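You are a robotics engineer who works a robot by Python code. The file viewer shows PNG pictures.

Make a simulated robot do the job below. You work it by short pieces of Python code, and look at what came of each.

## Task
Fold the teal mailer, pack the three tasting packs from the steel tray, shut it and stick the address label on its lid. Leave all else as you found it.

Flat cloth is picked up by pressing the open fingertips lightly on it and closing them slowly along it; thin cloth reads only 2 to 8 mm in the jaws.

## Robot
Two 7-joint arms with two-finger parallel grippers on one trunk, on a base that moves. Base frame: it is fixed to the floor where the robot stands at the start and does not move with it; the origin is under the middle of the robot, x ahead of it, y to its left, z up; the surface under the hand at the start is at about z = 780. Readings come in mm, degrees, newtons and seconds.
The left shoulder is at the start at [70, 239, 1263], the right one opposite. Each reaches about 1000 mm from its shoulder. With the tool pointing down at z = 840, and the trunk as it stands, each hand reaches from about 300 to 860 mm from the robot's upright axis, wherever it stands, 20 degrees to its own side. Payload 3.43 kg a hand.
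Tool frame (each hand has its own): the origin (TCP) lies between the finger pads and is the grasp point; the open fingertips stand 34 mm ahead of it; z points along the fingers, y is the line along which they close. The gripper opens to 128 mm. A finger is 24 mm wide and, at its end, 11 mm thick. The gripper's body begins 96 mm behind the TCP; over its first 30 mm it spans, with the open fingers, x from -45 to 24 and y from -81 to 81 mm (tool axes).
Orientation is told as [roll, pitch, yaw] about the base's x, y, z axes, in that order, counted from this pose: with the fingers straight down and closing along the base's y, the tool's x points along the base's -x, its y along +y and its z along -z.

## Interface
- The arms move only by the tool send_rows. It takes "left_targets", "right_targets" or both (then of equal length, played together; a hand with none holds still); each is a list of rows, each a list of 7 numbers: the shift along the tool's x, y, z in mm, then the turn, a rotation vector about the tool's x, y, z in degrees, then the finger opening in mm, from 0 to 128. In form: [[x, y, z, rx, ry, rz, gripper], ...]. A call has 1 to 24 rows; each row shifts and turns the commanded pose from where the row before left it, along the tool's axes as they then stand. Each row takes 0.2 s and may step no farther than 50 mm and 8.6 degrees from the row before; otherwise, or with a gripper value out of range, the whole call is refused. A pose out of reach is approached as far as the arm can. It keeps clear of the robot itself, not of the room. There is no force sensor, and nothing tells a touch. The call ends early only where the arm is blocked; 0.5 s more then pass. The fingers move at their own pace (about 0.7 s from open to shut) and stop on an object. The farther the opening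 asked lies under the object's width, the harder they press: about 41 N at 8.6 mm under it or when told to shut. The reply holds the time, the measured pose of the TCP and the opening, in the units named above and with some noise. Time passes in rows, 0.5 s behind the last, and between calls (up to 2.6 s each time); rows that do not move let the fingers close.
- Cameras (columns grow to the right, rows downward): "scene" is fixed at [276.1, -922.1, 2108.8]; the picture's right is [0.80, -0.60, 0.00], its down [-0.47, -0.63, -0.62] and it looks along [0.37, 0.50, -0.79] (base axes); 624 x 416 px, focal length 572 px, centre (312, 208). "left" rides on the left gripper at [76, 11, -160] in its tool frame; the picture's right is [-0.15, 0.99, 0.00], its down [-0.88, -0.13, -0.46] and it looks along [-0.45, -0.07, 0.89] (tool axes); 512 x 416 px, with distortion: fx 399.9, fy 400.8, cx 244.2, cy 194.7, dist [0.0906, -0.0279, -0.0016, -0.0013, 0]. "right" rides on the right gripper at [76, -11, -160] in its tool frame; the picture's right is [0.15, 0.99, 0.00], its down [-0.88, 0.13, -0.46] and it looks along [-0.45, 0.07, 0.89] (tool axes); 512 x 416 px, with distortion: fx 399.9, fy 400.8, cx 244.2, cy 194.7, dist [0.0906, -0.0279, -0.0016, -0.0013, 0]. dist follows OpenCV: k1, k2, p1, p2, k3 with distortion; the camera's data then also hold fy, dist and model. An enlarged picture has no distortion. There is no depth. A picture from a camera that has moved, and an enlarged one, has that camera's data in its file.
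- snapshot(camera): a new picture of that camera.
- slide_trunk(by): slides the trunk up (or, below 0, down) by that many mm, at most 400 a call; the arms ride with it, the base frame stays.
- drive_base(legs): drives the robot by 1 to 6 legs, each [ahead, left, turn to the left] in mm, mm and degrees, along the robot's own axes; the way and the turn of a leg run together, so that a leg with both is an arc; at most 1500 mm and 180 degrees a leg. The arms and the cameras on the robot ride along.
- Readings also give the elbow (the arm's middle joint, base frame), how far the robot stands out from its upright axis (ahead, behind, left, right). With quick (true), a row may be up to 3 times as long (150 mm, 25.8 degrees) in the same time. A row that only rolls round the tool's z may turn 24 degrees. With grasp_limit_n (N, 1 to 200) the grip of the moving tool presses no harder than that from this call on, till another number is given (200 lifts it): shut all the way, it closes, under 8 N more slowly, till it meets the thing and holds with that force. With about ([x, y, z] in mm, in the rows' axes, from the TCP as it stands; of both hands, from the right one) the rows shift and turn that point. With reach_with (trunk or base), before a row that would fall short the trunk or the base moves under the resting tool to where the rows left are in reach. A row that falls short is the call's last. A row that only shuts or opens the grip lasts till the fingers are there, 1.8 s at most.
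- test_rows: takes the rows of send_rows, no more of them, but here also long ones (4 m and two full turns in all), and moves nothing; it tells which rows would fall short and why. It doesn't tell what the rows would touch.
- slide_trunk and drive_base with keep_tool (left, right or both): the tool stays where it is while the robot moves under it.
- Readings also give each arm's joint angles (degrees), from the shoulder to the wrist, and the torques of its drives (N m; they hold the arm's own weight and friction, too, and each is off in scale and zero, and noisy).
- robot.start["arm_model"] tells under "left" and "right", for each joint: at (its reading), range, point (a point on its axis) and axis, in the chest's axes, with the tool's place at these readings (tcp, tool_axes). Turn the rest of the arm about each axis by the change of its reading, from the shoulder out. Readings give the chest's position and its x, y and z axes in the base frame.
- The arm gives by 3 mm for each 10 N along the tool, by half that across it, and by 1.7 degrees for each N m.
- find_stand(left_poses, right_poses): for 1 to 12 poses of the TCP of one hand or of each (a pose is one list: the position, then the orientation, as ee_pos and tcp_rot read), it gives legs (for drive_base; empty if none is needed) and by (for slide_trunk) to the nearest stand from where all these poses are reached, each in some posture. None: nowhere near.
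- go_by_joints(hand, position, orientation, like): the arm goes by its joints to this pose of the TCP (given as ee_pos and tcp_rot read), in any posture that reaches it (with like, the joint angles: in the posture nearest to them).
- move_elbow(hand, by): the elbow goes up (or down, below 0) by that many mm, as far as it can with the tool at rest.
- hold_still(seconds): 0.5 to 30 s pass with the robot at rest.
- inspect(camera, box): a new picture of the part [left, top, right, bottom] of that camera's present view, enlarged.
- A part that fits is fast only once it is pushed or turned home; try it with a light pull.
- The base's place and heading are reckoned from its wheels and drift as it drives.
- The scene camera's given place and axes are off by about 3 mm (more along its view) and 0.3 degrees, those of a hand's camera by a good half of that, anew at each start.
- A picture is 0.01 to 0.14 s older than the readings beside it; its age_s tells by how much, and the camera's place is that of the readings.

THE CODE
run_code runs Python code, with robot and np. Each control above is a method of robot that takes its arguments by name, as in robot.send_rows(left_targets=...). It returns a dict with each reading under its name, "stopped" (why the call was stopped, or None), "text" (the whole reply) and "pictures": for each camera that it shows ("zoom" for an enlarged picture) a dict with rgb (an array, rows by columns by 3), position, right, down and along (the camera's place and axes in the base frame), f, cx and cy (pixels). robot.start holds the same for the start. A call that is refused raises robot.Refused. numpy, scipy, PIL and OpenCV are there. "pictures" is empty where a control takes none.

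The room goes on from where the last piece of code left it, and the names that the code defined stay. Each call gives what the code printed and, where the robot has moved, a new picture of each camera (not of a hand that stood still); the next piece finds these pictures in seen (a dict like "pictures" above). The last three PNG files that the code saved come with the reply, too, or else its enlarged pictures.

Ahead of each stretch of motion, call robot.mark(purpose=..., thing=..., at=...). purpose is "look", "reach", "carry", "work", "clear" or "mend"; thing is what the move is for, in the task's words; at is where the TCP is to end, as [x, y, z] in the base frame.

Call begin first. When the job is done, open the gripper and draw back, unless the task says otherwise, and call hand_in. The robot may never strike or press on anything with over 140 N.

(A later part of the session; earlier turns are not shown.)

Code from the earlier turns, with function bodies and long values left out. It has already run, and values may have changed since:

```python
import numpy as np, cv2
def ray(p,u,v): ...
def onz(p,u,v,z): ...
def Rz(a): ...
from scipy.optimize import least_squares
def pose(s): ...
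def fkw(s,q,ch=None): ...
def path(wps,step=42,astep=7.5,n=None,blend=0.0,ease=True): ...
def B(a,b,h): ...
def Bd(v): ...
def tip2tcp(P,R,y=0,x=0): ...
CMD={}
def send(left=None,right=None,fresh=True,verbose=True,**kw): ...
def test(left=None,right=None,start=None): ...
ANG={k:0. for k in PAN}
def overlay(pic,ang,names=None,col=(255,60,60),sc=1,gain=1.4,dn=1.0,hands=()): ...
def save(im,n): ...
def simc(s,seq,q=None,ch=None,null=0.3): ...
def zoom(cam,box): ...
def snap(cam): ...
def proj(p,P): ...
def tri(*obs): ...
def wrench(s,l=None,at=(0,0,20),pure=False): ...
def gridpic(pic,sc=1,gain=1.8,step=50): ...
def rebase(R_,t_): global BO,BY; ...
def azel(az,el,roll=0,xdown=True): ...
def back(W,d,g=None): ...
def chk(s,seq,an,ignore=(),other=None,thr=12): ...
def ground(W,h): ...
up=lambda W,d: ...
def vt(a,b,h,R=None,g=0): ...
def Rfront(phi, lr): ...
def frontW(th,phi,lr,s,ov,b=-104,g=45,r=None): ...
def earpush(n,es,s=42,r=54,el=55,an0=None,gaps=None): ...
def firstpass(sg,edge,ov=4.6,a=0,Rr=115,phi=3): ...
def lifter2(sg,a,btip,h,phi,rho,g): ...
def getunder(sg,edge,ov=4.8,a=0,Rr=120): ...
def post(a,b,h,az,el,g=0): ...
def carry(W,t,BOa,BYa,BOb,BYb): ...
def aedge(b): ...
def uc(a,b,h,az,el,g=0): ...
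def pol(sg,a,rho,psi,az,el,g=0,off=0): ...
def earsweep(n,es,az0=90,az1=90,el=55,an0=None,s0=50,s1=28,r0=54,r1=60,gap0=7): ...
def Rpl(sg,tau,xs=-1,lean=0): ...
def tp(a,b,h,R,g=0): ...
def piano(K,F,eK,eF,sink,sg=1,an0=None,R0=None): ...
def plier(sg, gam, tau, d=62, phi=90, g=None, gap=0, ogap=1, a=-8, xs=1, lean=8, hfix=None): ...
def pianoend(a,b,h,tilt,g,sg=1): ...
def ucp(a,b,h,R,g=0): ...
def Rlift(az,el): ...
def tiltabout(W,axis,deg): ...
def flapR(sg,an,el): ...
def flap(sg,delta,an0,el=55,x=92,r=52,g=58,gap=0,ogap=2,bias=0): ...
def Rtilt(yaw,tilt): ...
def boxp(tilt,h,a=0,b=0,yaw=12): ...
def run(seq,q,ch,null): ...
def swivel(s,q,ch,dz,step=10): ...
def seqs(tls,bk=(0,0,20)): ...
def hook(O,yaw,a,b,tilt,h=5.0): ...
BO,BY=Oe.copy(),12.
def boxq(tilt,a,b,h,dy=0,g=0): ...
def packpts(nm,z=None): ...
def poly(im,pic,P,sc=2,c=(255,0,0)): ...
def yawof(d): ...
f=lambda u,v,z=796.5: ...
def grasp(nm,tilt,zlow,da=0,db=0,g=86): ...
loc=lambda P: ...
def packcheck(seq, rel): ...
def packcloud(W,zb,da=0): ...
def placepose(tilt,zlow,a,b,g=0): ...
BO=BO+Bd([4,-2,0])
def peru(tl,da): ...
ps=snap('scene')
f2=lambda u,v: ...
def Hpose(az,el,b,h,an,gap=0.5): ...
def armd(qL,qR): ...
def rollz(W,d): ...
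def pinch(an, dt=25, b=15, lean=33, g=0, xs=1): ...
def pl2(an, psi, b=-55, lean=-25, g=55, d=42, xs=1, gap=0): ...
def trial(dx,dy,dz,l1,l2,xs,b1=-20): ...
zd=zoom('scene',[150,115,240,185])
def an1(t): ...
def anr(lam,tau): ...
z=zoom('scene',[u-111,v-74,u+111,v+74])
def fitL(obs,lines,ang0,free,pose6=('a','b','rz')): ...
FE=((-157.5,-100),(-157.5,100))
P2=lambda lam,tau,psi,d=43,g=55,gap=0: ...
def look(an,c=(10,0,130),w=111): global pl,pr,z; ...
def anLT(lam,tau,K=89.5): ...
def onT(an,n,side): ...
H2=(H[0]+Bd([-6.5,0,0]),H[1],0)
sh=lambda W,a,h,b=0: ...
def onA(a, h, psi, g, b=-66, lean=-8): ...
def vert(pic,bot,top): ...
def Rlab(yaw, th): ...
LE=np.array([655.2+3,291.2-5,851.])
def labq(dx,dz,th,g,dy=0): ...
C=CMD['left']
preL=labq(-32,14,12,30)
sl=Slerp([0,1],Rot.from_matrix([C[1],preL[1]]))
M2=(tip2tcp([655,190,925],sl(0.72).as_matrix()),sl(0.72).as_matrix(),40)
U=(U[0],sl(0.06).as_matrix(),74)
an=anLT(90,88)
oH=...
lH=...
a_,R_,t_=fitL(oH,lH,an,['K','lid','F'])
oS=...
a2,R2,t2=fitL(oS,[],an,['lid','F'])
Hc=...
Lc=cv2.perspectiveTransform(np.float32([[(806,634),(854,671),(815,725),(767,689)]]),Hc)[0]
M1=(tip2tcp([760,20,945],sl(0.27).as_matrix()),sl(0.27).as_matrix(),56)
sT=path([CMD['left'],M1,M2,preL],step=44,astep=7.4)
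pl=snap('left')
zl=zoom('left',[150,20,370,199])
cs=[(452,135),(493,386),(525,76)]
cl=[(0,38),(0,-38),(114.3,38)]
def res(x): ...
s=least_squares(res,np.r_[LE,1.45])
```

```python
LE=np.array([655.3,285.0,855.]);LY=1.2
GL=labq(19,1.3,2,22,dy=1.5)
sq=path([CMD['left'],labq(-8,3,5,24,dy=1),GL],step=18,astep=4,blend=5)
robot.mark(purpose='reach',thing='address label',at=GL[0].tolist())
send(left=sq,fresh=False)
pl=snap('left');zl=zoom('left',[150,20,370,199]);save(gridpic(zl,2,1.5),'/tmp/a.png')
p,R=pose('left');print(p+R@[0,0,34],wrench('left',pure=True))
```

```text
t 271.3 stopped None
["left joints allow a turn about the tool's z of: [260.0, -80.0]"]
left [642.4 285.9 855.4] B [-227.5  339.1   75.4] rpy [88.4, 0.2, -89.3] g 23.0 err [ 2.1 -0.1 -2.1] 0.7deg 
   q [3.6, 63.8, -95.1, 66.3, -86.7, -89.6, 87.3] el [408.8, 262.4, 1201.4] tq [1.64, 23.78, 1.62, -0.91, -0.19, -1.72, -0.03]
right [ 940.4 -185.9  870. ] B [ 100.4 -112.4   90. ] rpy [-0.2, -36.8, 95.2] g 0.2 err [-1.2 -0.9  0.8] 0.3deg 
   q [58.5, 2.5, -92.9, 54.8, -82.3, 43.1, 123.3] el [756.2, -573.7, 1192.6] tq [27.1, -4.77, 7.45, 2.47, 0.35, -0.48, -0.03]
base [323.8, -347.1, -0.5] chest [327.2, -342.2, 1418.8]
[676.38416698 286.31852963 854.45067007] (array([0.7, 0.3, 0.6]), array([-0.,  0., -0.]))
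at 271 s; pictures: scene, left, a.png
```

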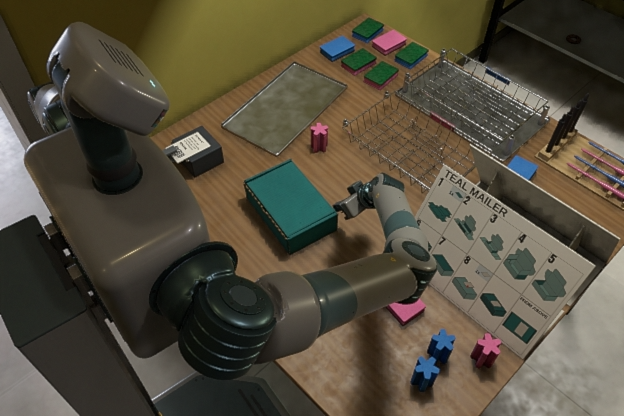

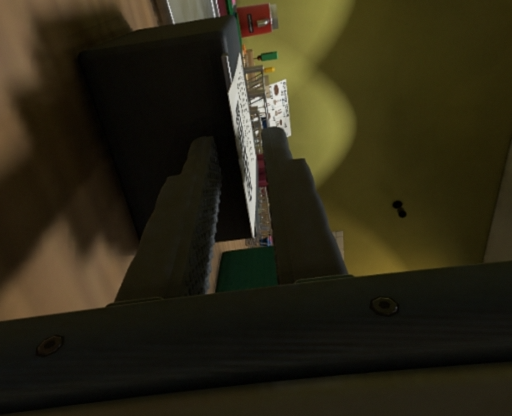

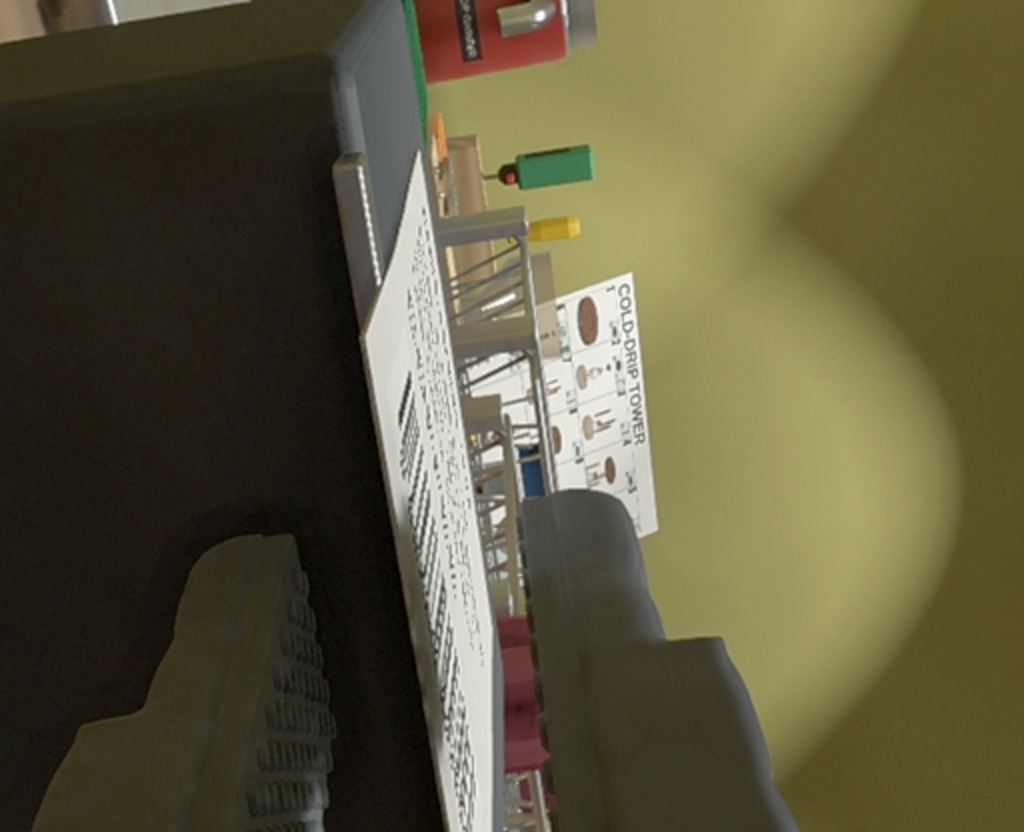

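```python
G=(GL[0]+[-1,0,0.5],GL[1],0)
robot.mark(purpose='carry',thing='address label',at=(G[0]+[-8,0,16]).tolist())
send(left=[G,G,G,(G[0]+[-1,0,3],G[1],0),(G[0]+[-4,0,9],G[1],0),(G[0]+[-8,0,16],G[1],0)],fresh=False)
pl=snap('left');zl=zoom('left',[110,0,370,211]);save(gridpic(zl,2,1.5),'/tmp/a.png')
zs=zoom('scene',[140,110,245,180]);save(gridpic(zs,2,1.3),'/tmp/b.png')
p,R=pose('left');print(p+R@[0,0,34],wrench('left',pure=True))
```

```text
t 272.9 stopped None
["left joints allow a turn about the tool's z of: [260.0, -80.0]"]
left [633.  286.2 872.8] B [-236.9  338.8   92.8] rpy [88.3, 0.0, -89.1] g 0.3 err [ 1.7  0.1 -1.2] 0.4deg 
   q [2.8, 66.6, -95.0, 70.9, -86.7, -90.4, 85.6] el [405.5, 274.9, 1221.6] tq [0.51, 24.12, 1.49, -0.52, -0.38, -1.84, -0.04]
right [ 940.4 -185.9  870. ] B [ 100.4 -112.4   90. ] rpy [-0.2, -36.8, 95.2] g 0.2 err [-1.2 -0.9  0.8] 0.3deg 
   q [58.5, 2.5, -92.9, 54.8, -82.3, 43.1, 123.3] el [756.2, -573.7, 1192.6] tq [26.91, -5.26, 7.53, 2.43, 0.37, -0.45, -0.04]
base [323.8, -347.1, -0.5] chest [327.1, -342.2, 1418.8]
[666.98084259 286.73381373 871.7913477 ] (array([-0.2, -0.3,  1.1]), array([-0.,  0., -0.]))
at 273 s; pictures: scene, left, a.png, b.png
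```

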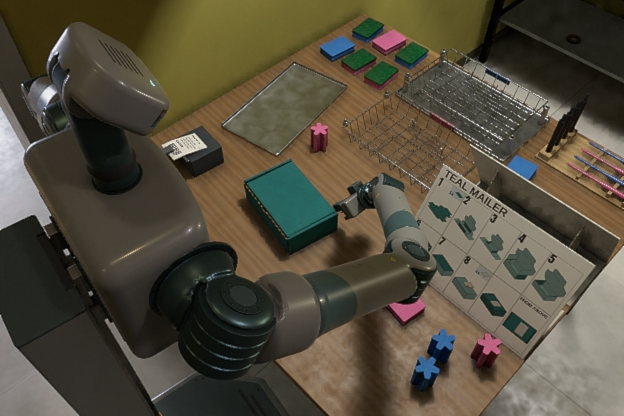

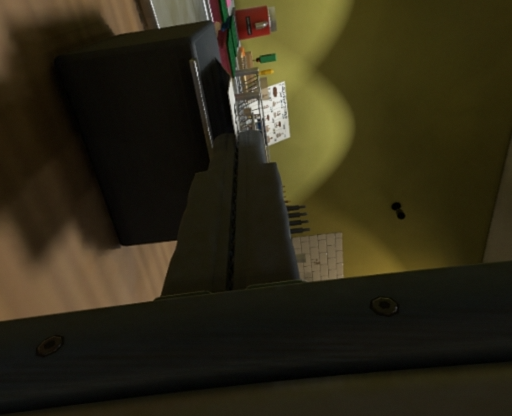

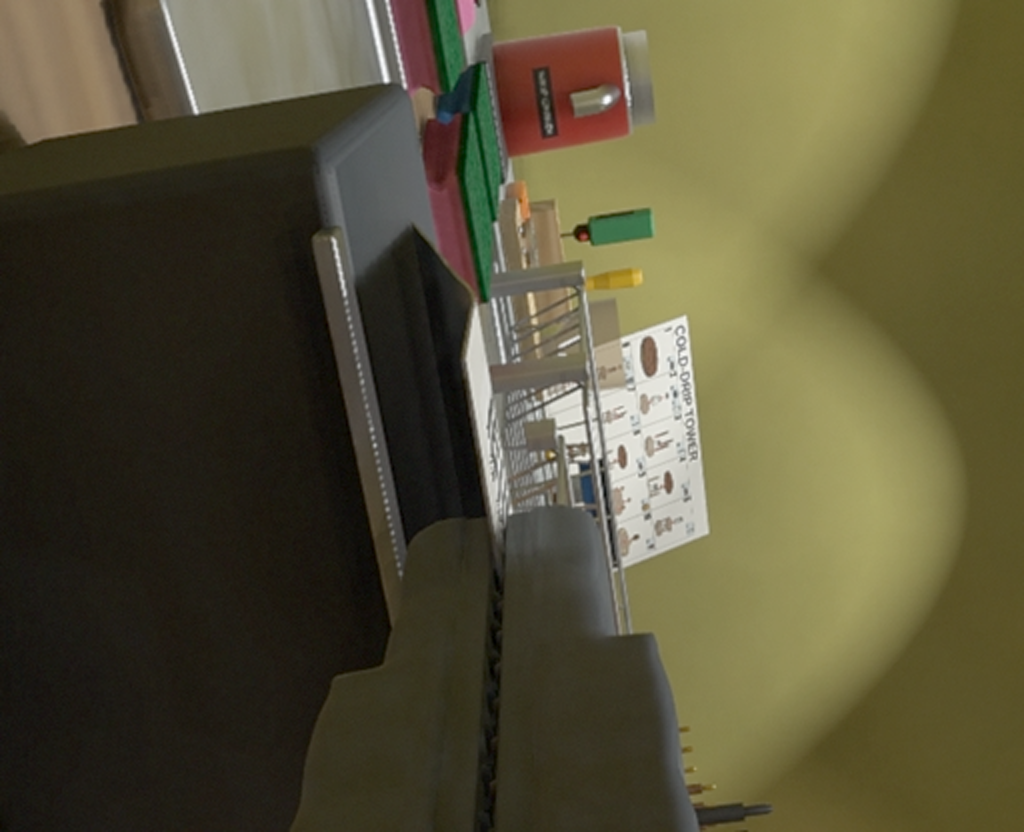

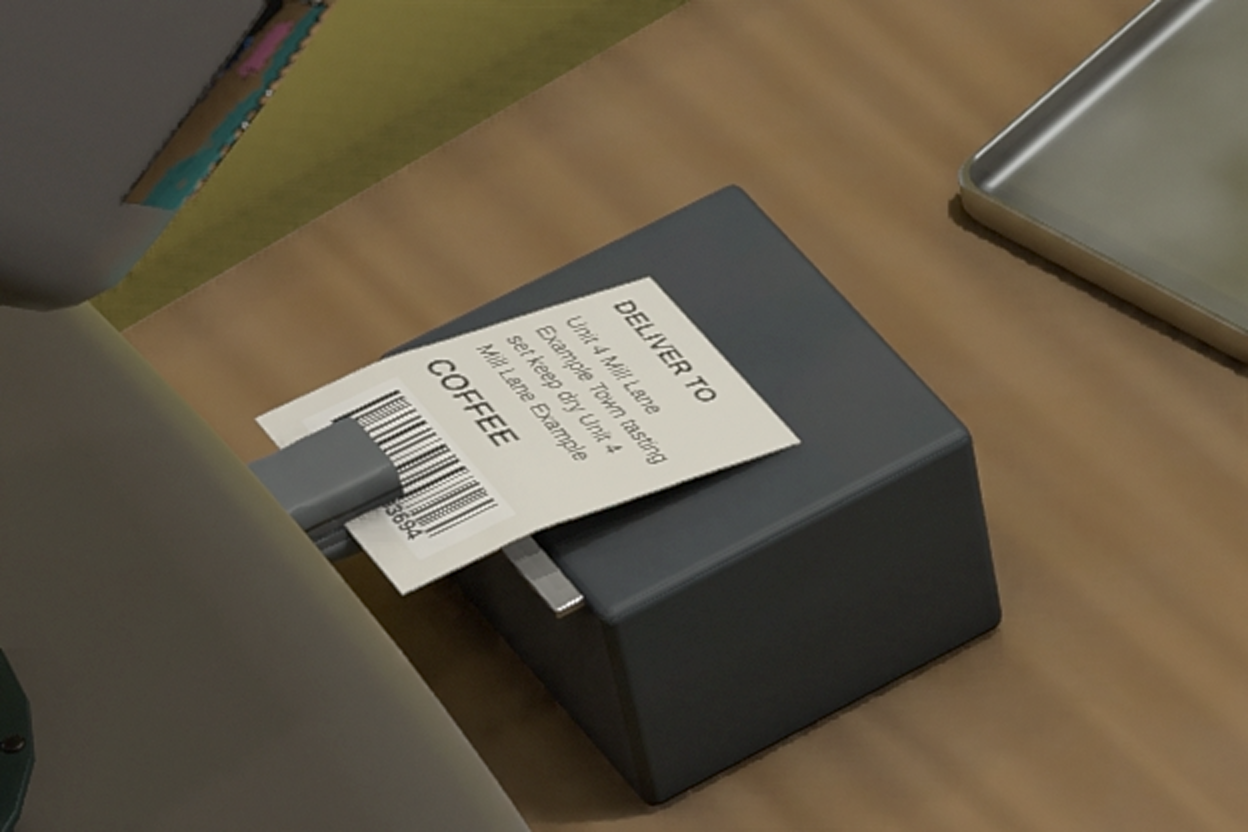

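```python
def lq(a,b,h,th,g=0):
    R=Rlab(BY,th);return tip2tcp(B(a,b,h),R),R,g
C=CMD['left']
hovL=lq(-38,-20,81+62,4)
sL=path([C,(C[0]+[-8,-6,48],C[1],0),(C[0]+[25,-110,72],Rlab(-0.5,2.5),0),up(sh(hovL,-25,0,50),12),hovL],step=36)
Rp=azel(-85,58)
hovR=tp(55,-92,135,Rp,0)
sR=path([CMD['right'],sh(CMD['right'],8,42,-20),(tp(90,-108,132,Rp,0)),hovR],n=len(sL))
rl=simc('left',sL);rr=simc('right',sR);print(len(sL),rl[:3],rr[1:3],min(armd(a,b) for a,b in zip(rl[3],rr[3])))
chk('left',sL,ANG,other=sR,thr=25);chk('right',sR,ANG,thr=10)
print(test(left=sL,right=sR))
print([fkw('left',q)[2][3].round().tolist() for q in rl[3][::3]])
```

```text
14 (139, np.float64(0.0), array([-12.,  43., -48., 110., -84., -51.,  24.])) (np.float64(0.0), array([  62.,    7.,  -91.,   77., -103.,   50.,  155.])) 157.93593646415326
  left 0 [-208.  339.  113.] {'disp': ('f-', 26)}
  right 0 [ 99. -94.  67.] {'K': ('f+', 9.9)}
every row is in reach
[[389.0, 286.0, 1240.0], [374.0, 298.0, 1272.0], [364.0, 285.0, 1241.0], [351.0, 248.0, 1177.0], [349.0, 182.0, 1103.0]]
at 273 s; pictures: scene
```

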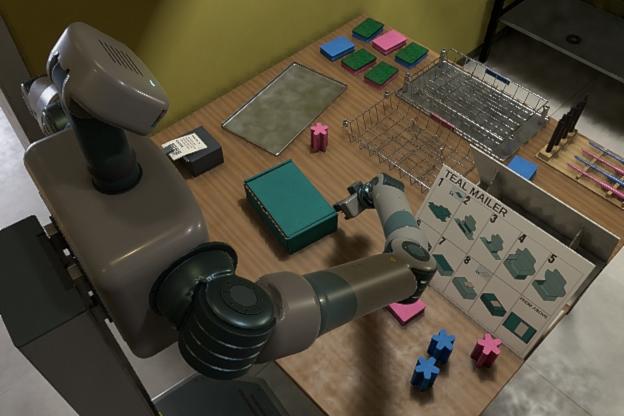

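```python
sL1=path([C,(C[0]+[-8,-6,48],C[1],0),(C[0]+[30,-125,74],Rlab(-0.5,2.5),0)],step=36)
robot.mark(purpose='carry',thing='address label',at=hovL[0].tolist())
send(left=sL1,fresh=False)
pl=snap('left');zl=zoom('left',[70,0,370,244]);save(gridpic(zl,2,1.5),'/tmp/a.png')
p,R=pose('left');u,v=proj(ps,(p+R@[0,0,70])[None])[0]
zs=zoom('scene',[u-54,v-36,u+54,v+36]);save(gridpic(zs,2,1.3),'/tmp/b.png')
for az,el in[(-85,58),(-75,55),(-70,50),(-85,48)]:
    Rp=azel(az,el);r=simc('right',path([CMD['right'],tp(55,-92,135,Rp),tp(45,-20,81,Rp),tp(-45,-20,81,Rp)]));print(az,el,r[1:3],r[3][:,6].max())
```

```text
t 274.6 stopped None
["left joints allow a turn about the tool's z of: [230.0, -110.0]"]
left [660.5 161.5 945.7] B [-201.4  216.1  165.7] rpy [87.6, -0.2, -90.8] g 0.2 err [-0.8  0.3 -2.3] 0.4deg 
   q [6.8, 73.5, -94.6, 102.0, -86.9, -86.4, 61.5] el [413.2, 295.5, 1269.0] tq [2.05, 21.84, 1.98, 2.64, -0.89, -1.59, -0.02]
right [ 940.5 -186.   869.8] B [ 100.5 -112.5   89.8] rpy [-0.2, -36.8, 95.2] g 0.2 err [-1.1 -1.   0.6] 0.3deg 
   q [58.3, 2.3, -92.9, 54.4, -82.2, 43.1, 122.9] el [755.8, -573.6, 1195.2] tq [27.46, -5.36, 7.08, 2.64, 0.31, -0.52, 0.03]
base [323.8, -347.1, -0.5] chest [327.5, -344.1, 1422.1]
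-85 58 (np.float64(0.0), array([  49.,   -1.,  -87.,   77., -123.,   54.,  164.])) 164.2229513843926
-75 55 (np.float64(0.0), array([  57.,   -1.,  -99.,   73., -102.,   43.,  149.])) 149.19634946688208
-70 50 (np.float64(0.0), array([  61.,   -2., -106.,   69.,  -82.,   35.,  132.])) 131.9070786898351
-85 48 (np.float64(0.1), array([  45.,    3.,  -84.,   79., -119.,   44.,  156.])) 156.25358595792878
at 275 s; pictures: scene, left, a.png, b.png
```

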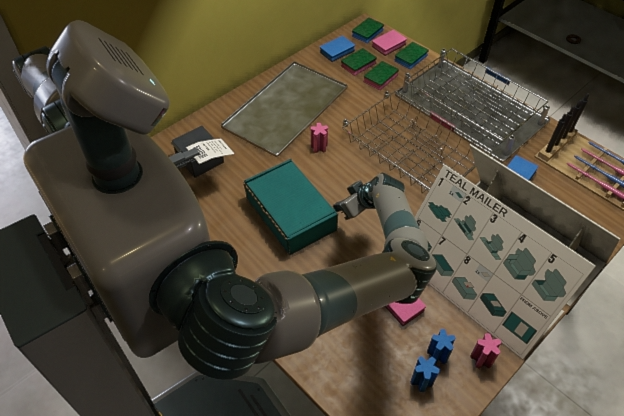

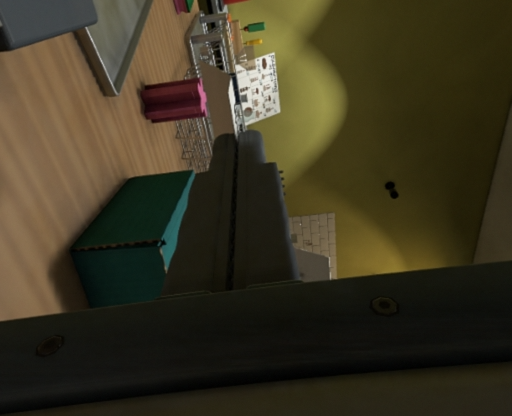

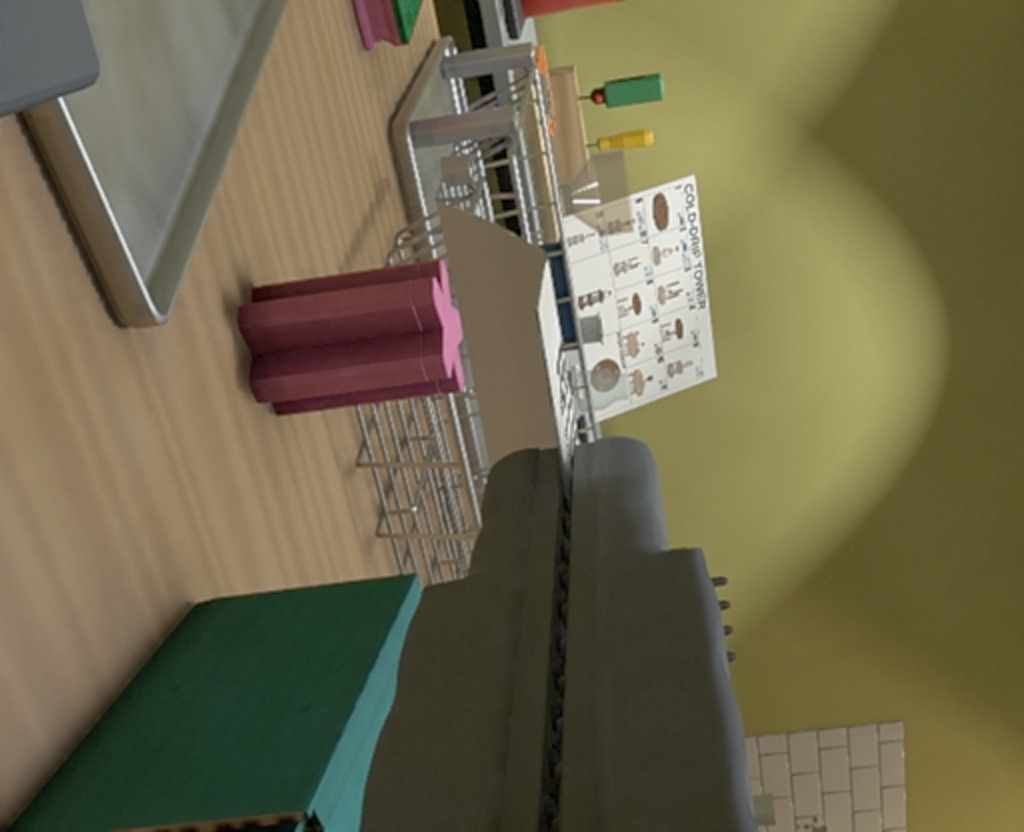

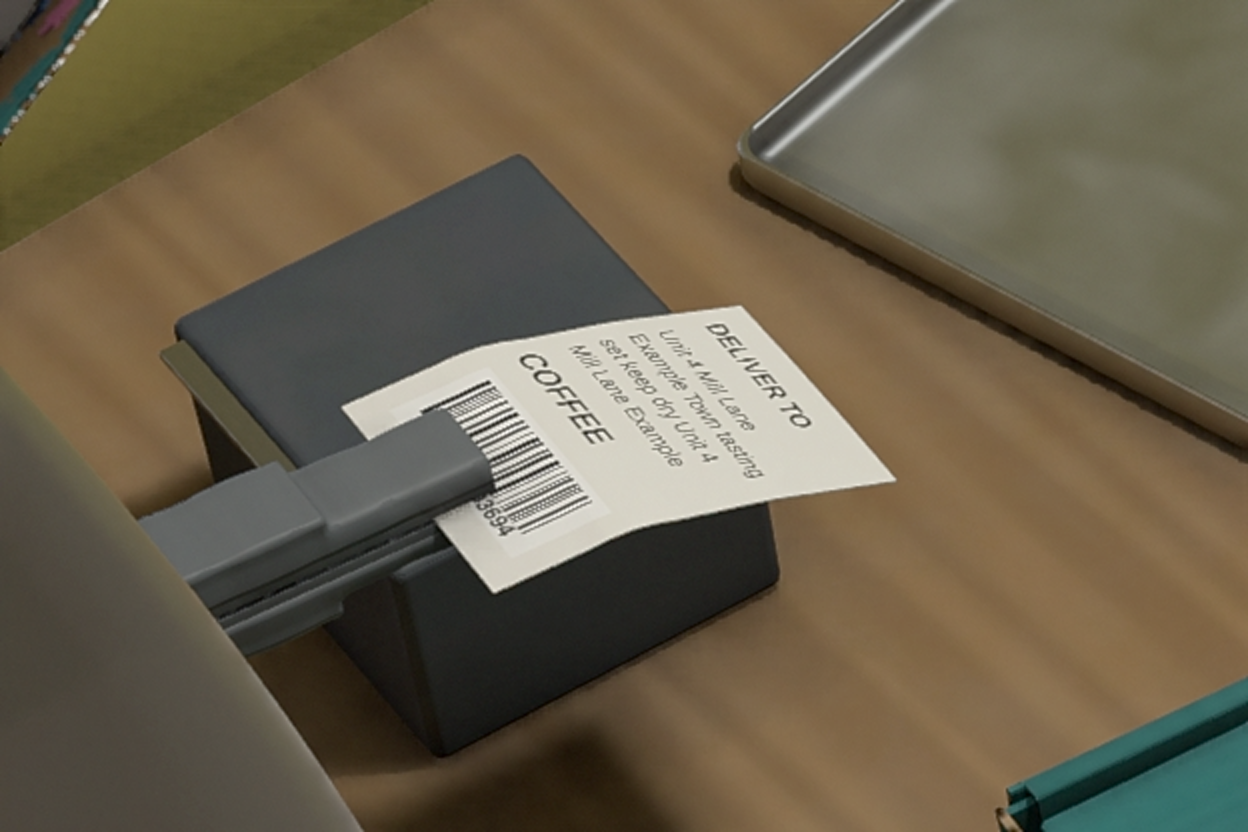

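```python
p,R=pose('left');T0=p+R@[0,0,34]
Rl=Rz(-0.8)
P,e=tri((zl,*f2(442,204)),(zs,*f2(740,305)));print('far left',((P-T0)@Rl).round(1),e)
P,e=tri((zl,*f2(547,252)),(zs,*f2(482,345)));print('hinge left',((P-T0)@Rl).round(1),e)
P,e=tri((zl,*f2(537,310)),(zs,*f2(342,407)));print('near left',((P-T0)@Rl).round(1),e)
zn=P[2]
for nm,uv_,dz in[('near left',(342,407),0),('near right',(497,594),0),('far left',(740,305),-28),('far right',(895,481),-28)]:
    print(nm,((onz(zs,*f2(*uv_),zn+dz)-T0)@Rl).round(1))
print('finger',[((onz(zs,*f2(*uv_),zn+11)-T0)@Rl).round(1) for uv_ in[(440,410),(488,462)]])
```

```text
far left [ 87.2  37.3 -24.7] [1.1, 1.1]
hinge left [18.1 38.1  1.2] [1.0, 1.0]
near left [-20.4  38.2   2.6] [0.9, 0.9]
near left [-20.   39.4   2.6]
near right [-19.5 -37.5   2.6]
far left [ 88.   39.4 -25.4]
far right [ 88.1 -36.5 -25.4]
finger [array([-4.9, 13.9, 13.6]), array([-3.9, -8.2, 13.6])]
at 275 s; pictures: none, as the robot has not moved
```

```python
C=CMD['left']
hovL=lq(-36,-20,81+42,5)
sL=path([C,lq(-70,45,160,3.5),hovL],step=36,blend=25)
Rp=azel(-75,55)
hovR=tp(58,-88,126,Rp,0)
sR=path([CMD['right'],sh(CMD['right'],8,40,-18),tp(92,-104,124,Rp,0),hovR],n=len(sL))
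print(len(sL));chk('left',sL,ANG,other=sR,thr=20);chk('right',sR,ANG,thr=14)
robot.mark(purpose='carry',thing='address label',at=hovL[0].tolist())
send(left=sL,right=sR,fresh=False)
pl=snap('left');pr=snap('right')
TG=np.array([B(a,b,80) for a,b in[(-56,18),(58,18),(58,-58),(-56,-58)]])
im=overlay(pl,ANG,names=['lid','F'],sc=2,gain=1.6,dn=-1.5);poly(im,pl,TG,2,(255,255,0));save(im,'/tmp/a.png')
im=overlay(pr,ANG,names=['lid','F'],sc=2,gain=1.6,dn=-1.5);poly(im,pr,TG,2,(255,255,0));save(im,'/tmp/b.png')
u,v=proj(ps,B(-5,0,80)[None])[0]
z=zoom('scene',[u-78,v-52,u+78,v+52]);save(gridpic(z,2,1.5),'/tmp/c.png')
```

```text
9
  right 0 [100. -95.  70.] {'K': ('f+', 10.8), 'lid': ('f+', 10.8), 'oR': ('f+', 12.4)}
t 276.9 stopped None
["left joints allow a turn about the tool's z of: [210.0, -140.0]", "right joints allow a turn about the tool's z of: [40.0, -300.0]"]
left [776.5 -83.9 905.8] B [-69.7 -21.2 125.8] rpy [85.2, 0.0, -93.9] g 0.3 err [ 0.1 -1.2 -0.2] 0.3deg 
   q [17.0, 49.4, -91.2, 106.5, -73.8, -76.7, 31.3] el [485.7, 196.0, 1131.2] tq [7.62, 12.41, 4.07, 6.12, -1.13, -1.23, -0.02]
right [ 903.  -180.3  935.4] B [  62.7 -109.3  155.4] rpy [-0.3, -34.9, 101.6] g 0.2 err [-0.3 -2.4  1.5] 0.3deg 
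   q [64.9, 5.9, -96.2, 70.4, -86.2, 46.4, 133.8] el [777.8, -601.2, 1237.0] tq [26.89, -4.43, 8.94, 2.11, 0.35, -0.48, -0.03]
base [323.8, -347.1, -0.5] chest [328.8, -344.5, 1419.9]
at 277 s; pictures: scene, right, left, a.png, b.png, c.png
```

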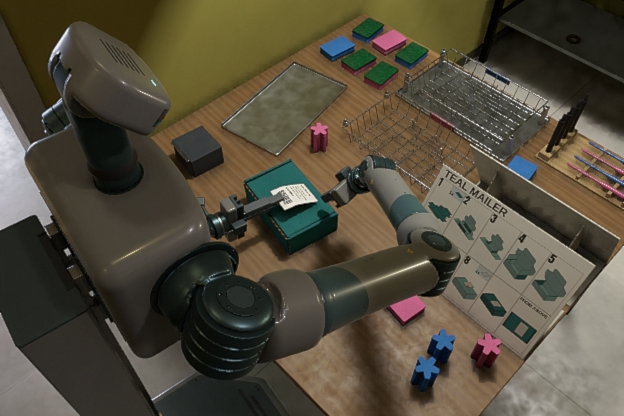

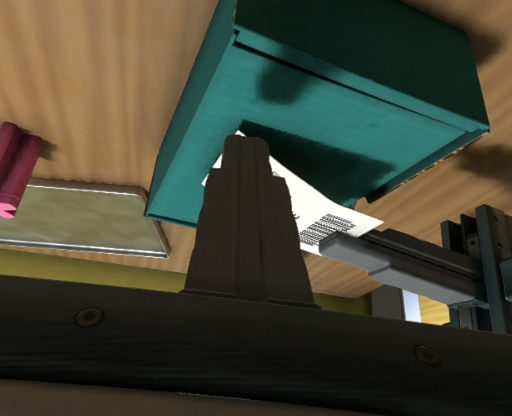

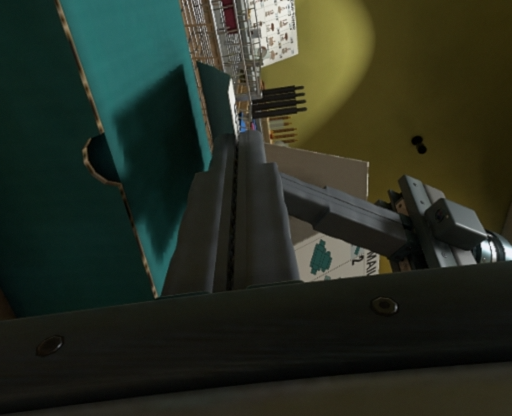

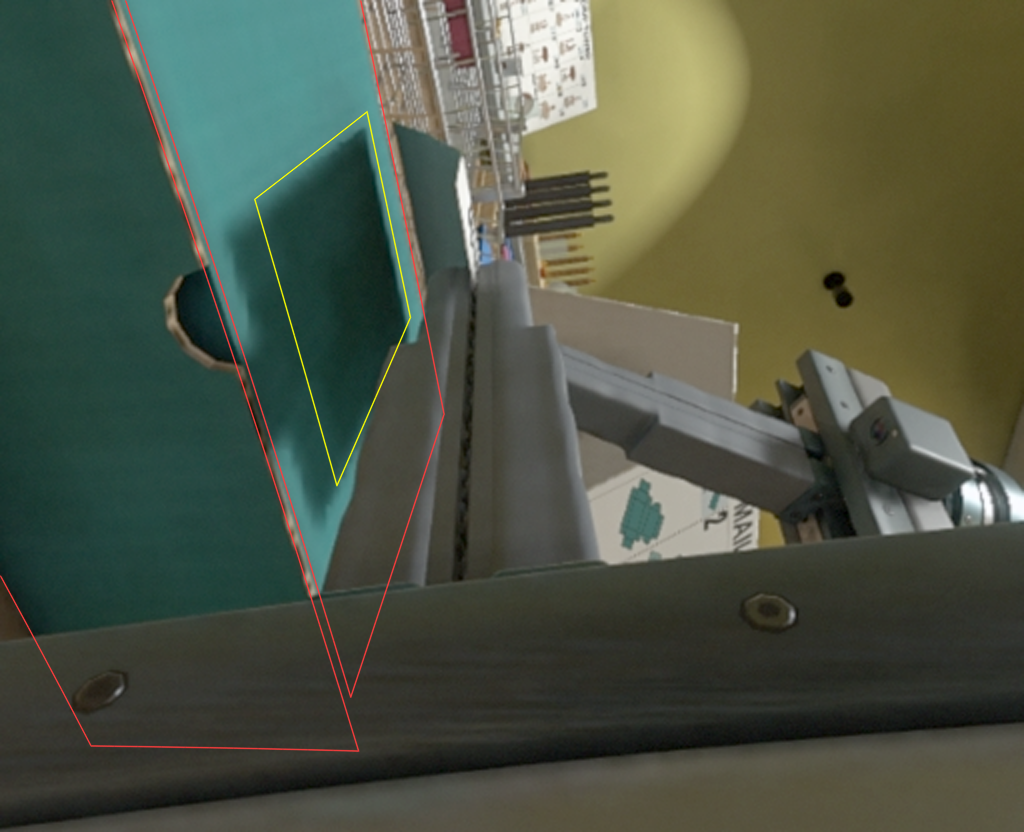

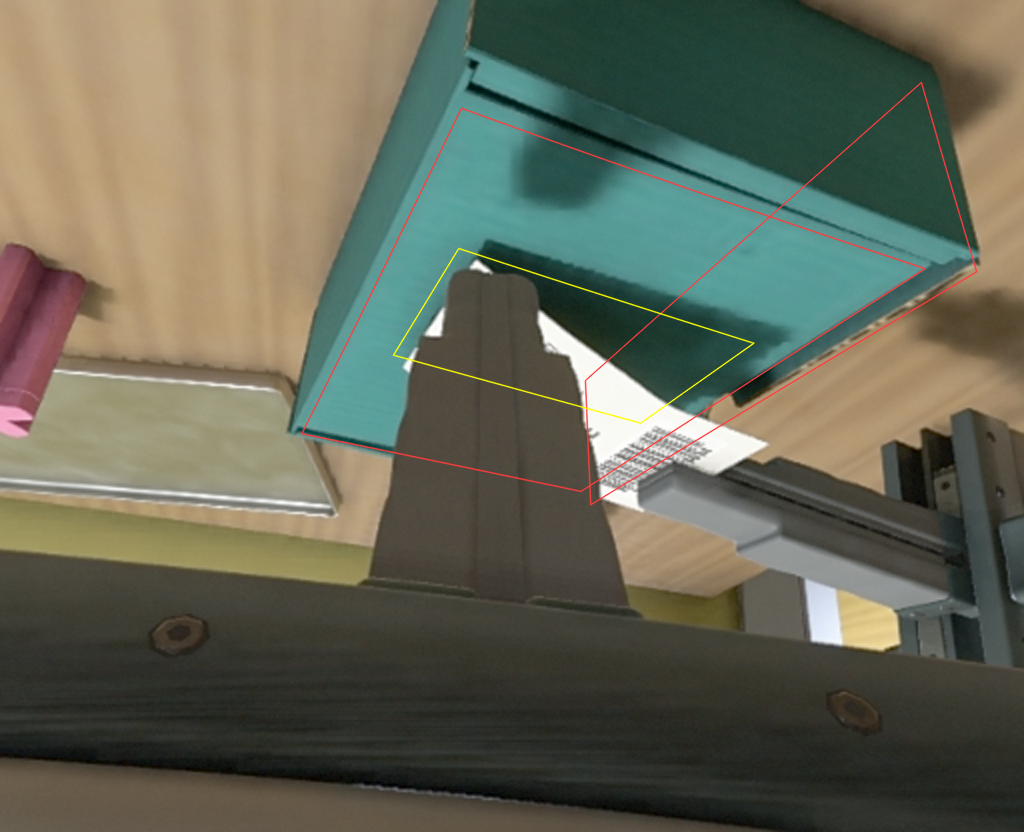

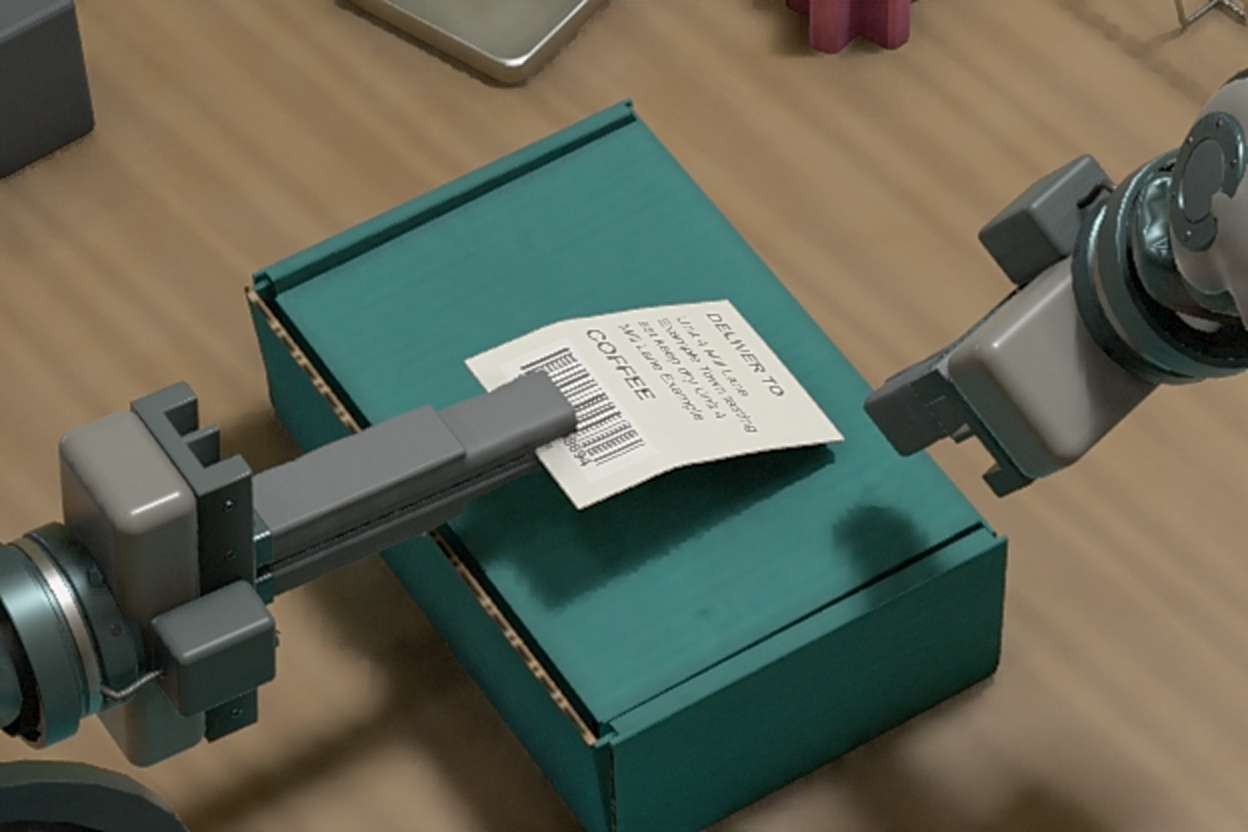

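```python
DL=lq(-35,-19,97,8)
sL=path([CMD['left'],DL],n=4)
pq=lambda a,b,h:post(a,b,h,-75,55)
sR=path([CMD['right'],pq(42,-34,108),pq(38,-15,89)],n=5)+[pq(38,-15,82),pq(38,-15,78.5),pq(38,-15,76.5)]
chk('left',[DL],ANG,other=sR[-1],thr=12)
w0=wrench('right',pure=True)[0]
robot.mark(purpose='work',thing='address label',at=sR[-1][0].tolist())
send(left=sL,right=sR,fresh=False)
print(w0,wrench('right',pure=True)[0],wrench('left',pure=True)[0])
def look2():
    global pl,pr,z
    pl=snap('left');pr=snap('right')
    im=gridpic(pl,2,1.6);save(im,'/tmp/a.png')
    im=gridpic(pr,2,1.5);save(im,'/tmp/b.png')
    u,v=proj(ps,B(-5,-10,80)[None])[0]
    z=zoom('scene',[u-66,v-44,u+66,v+44]);save(gridpic(z,2,1.4),'/tmp/c.png')
look2()
```

```text
left 0 [-35. -19.  97.] {'F': ('f-r', 7.3), 'lid': ('f-', 10.0), 'other': ('f+', 60)}
t 278.9 stopped None
["left joints allow a turn about the tool's z of: [210.0, -140.0]", "right joints allow a turn about the tool's z of: [40.0, -300.0]"]
left [777.7 -83.7 881.6] B [-68.6 -21.  101.6] rpy [82.0, 0.0, -93.9] g 0.2 err [ 0.1 -2.  -0.1] 0.2deg 
   q [16.8, 48.5, -90.9, 104.1, -71.6, -74.4, 32.1] el [487.7, 189.2, 1126.3] tq [7.16, 11.01, 3.83, 5.28, -1.37, -1.18, 0.03]
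right [ 886.6 -105.2  895.8] B [ 41.5 -35.4 115.8] rpy [0.0, -35.0, 101.7] g 0.2 err [-1.5 -1.5  4.6] 0.4deg 
   q [60.5, -5.1, -96.5, 56.7, -86.3, 44.8, 130.3] el [759.5, -517.8, 1210.4] tq [24.04, -5.87, 6.25, 1.0, -0.23, -0.5, -0.05]
base [323.8, -347.2, -0.5] chest [326.1, -343.7, 1420.2]
[-0.  -0.2 -0.8] [ 1.8  1.4 -6.4] [-0.2 -0.3  0.8]
at 279 s; pictures: scene, right, left, a.png, b.png, c.png
```

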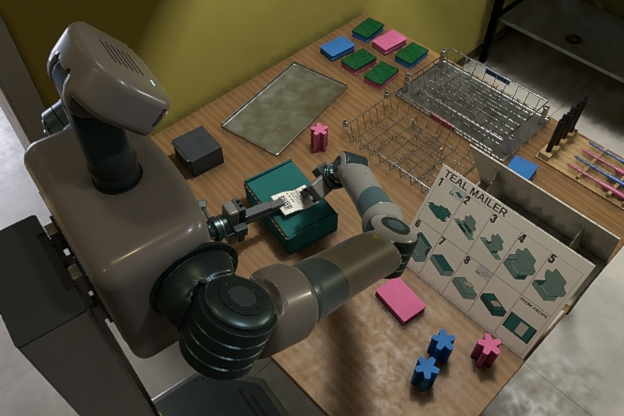

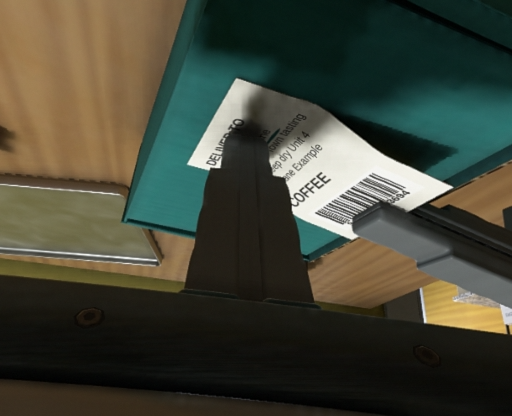

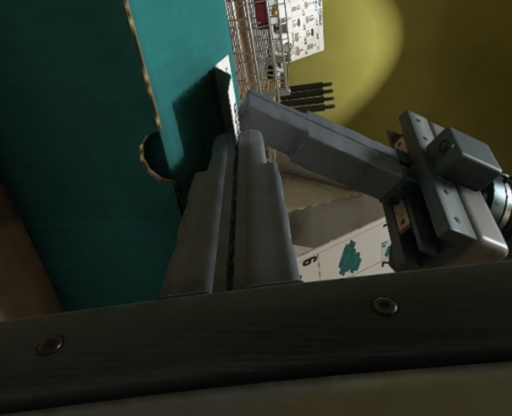

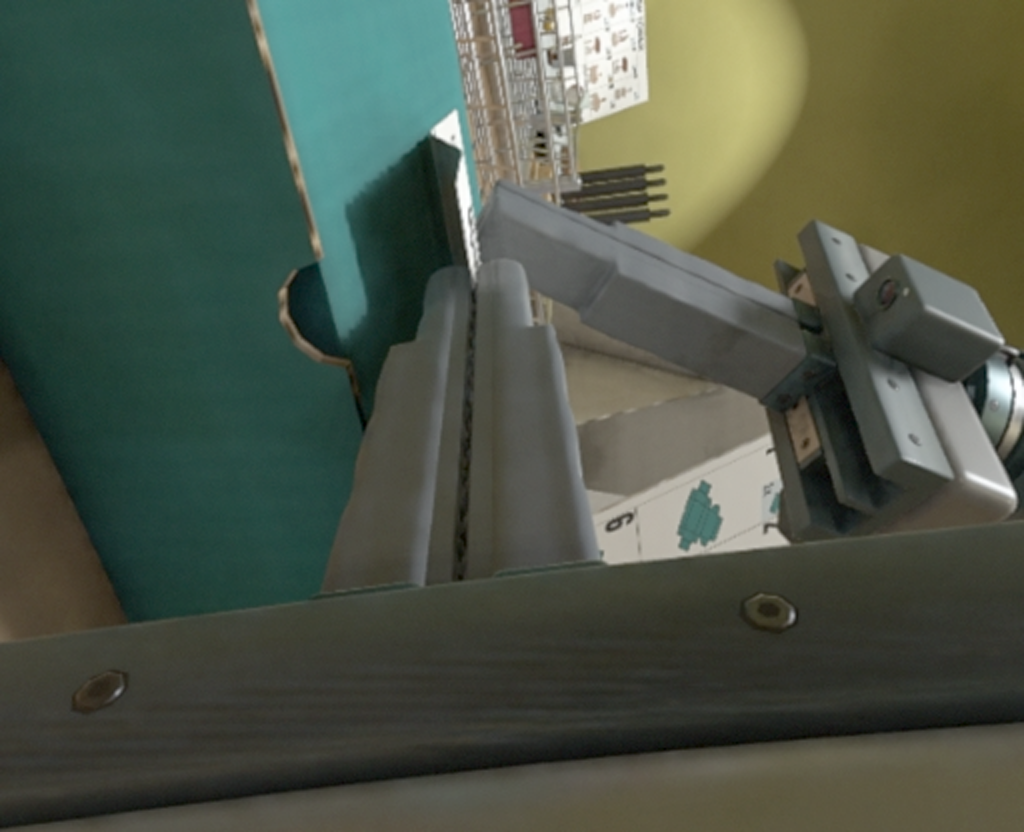

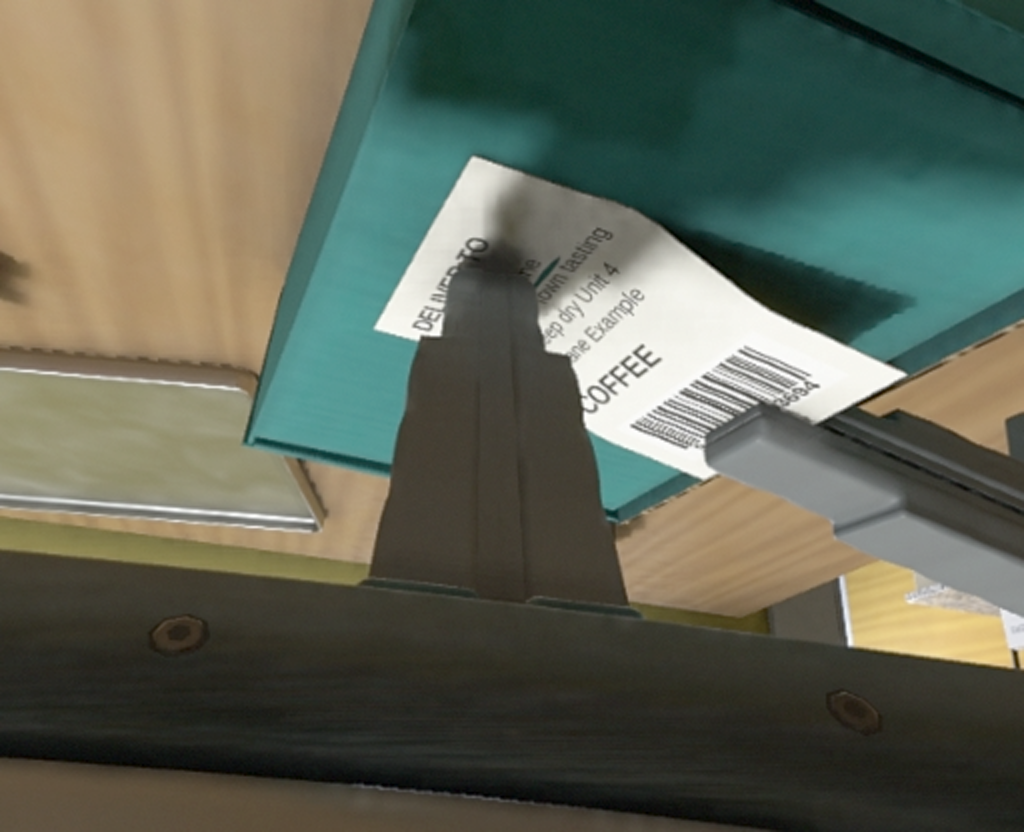

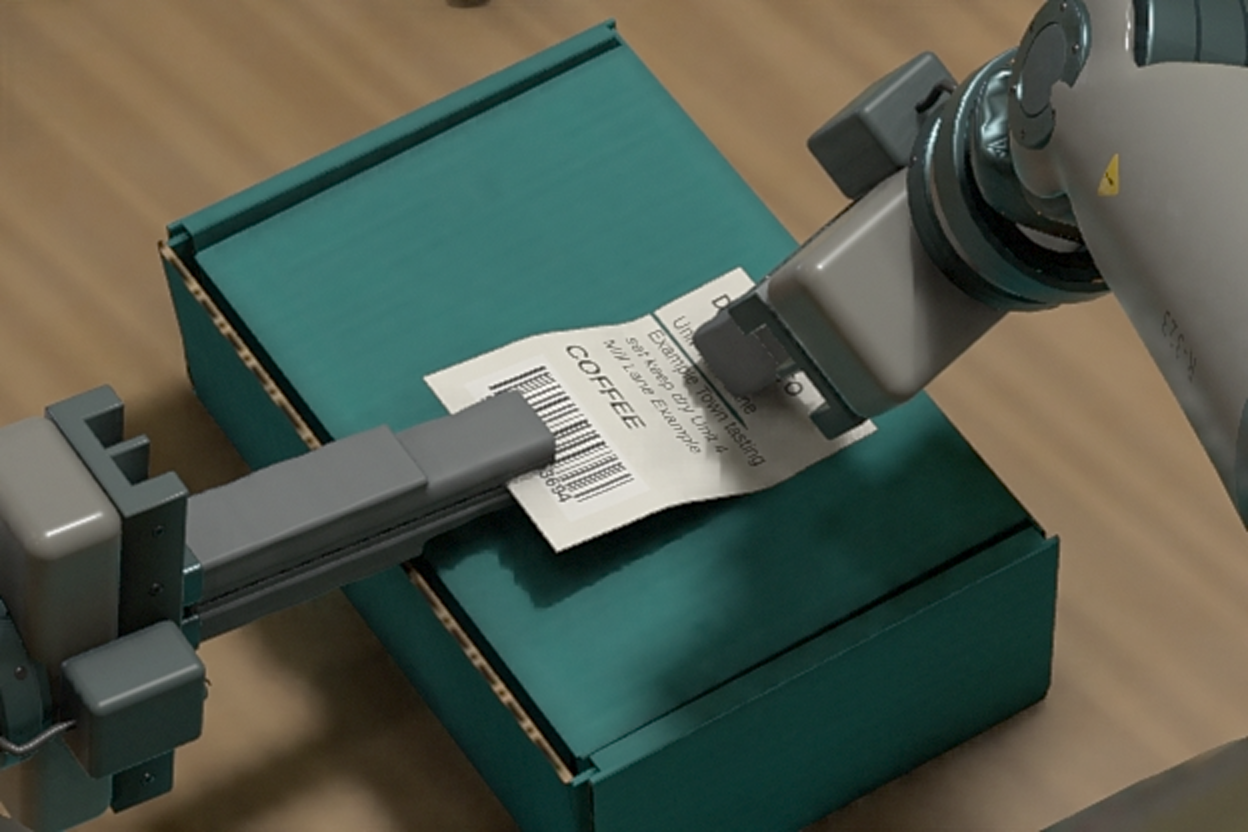

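```python
O=up((DL[0],DL[1],11),2)
F1=up(back(O,110,45),22)
sL=[O,O,back(O,10),back(O,30),up(back(O,60,22),4),up(back(O,92,38),14),F1]
chk('left',sL,ANG,thr=4)
robot.mark(purpose='clear',thing='address label',at=F1[0].tolist())
send(left=sL,fresh=False)
print(wrench('right',pure=True)[0])
look2()
```

```text
left 0 [-35. -19.  99.] {'F': ('f-r', 3.8)}
  left 1 [-35. -19.  99.] {'F': ('f-r', 3.8)}
t 280.8 stopped None
["left joints allow a turn about the tool's z of: [200.0, -140.0]"]
left [668.4 -74.5 920.4] B [-178.2  -18.9  140.4] rpy [82.2, 0.0, -94.0] g 44.8 err [-0.6  0.1 -0.6] 0.3deg 
   q [8.6, 53.9, -95.2, 115.3, -79.6, -83.8, 28.3] el [437.0, 217.9, 1144.4] tq [3.18, 12.69, 1.87, 5.99, -1.25, -1.33, 0.06]
right [ 886.6 -104.8  895.8] B [ 41.5 -35.  115.8] rpy [0.0, -35.0, 101.6] g 0.2 err [-1.6 -1.1  4.6] 0.3deg 
   q [60.4, -5.2, -96.4, 56.4, -86.1, 44.9, 130.1] el [756.3, -518.3, 1209.2] tq [24.95, -4.87, 5.72, 1.14, -0.4, -0.4, 0.01]
base [323.8, -347.1, -0.5] chest [327.4, -344.5, 1421.1]
[ 2.   0.1 -5.8]
at 281 s; pictures: scene, left, a.png, b.png, c.png
```

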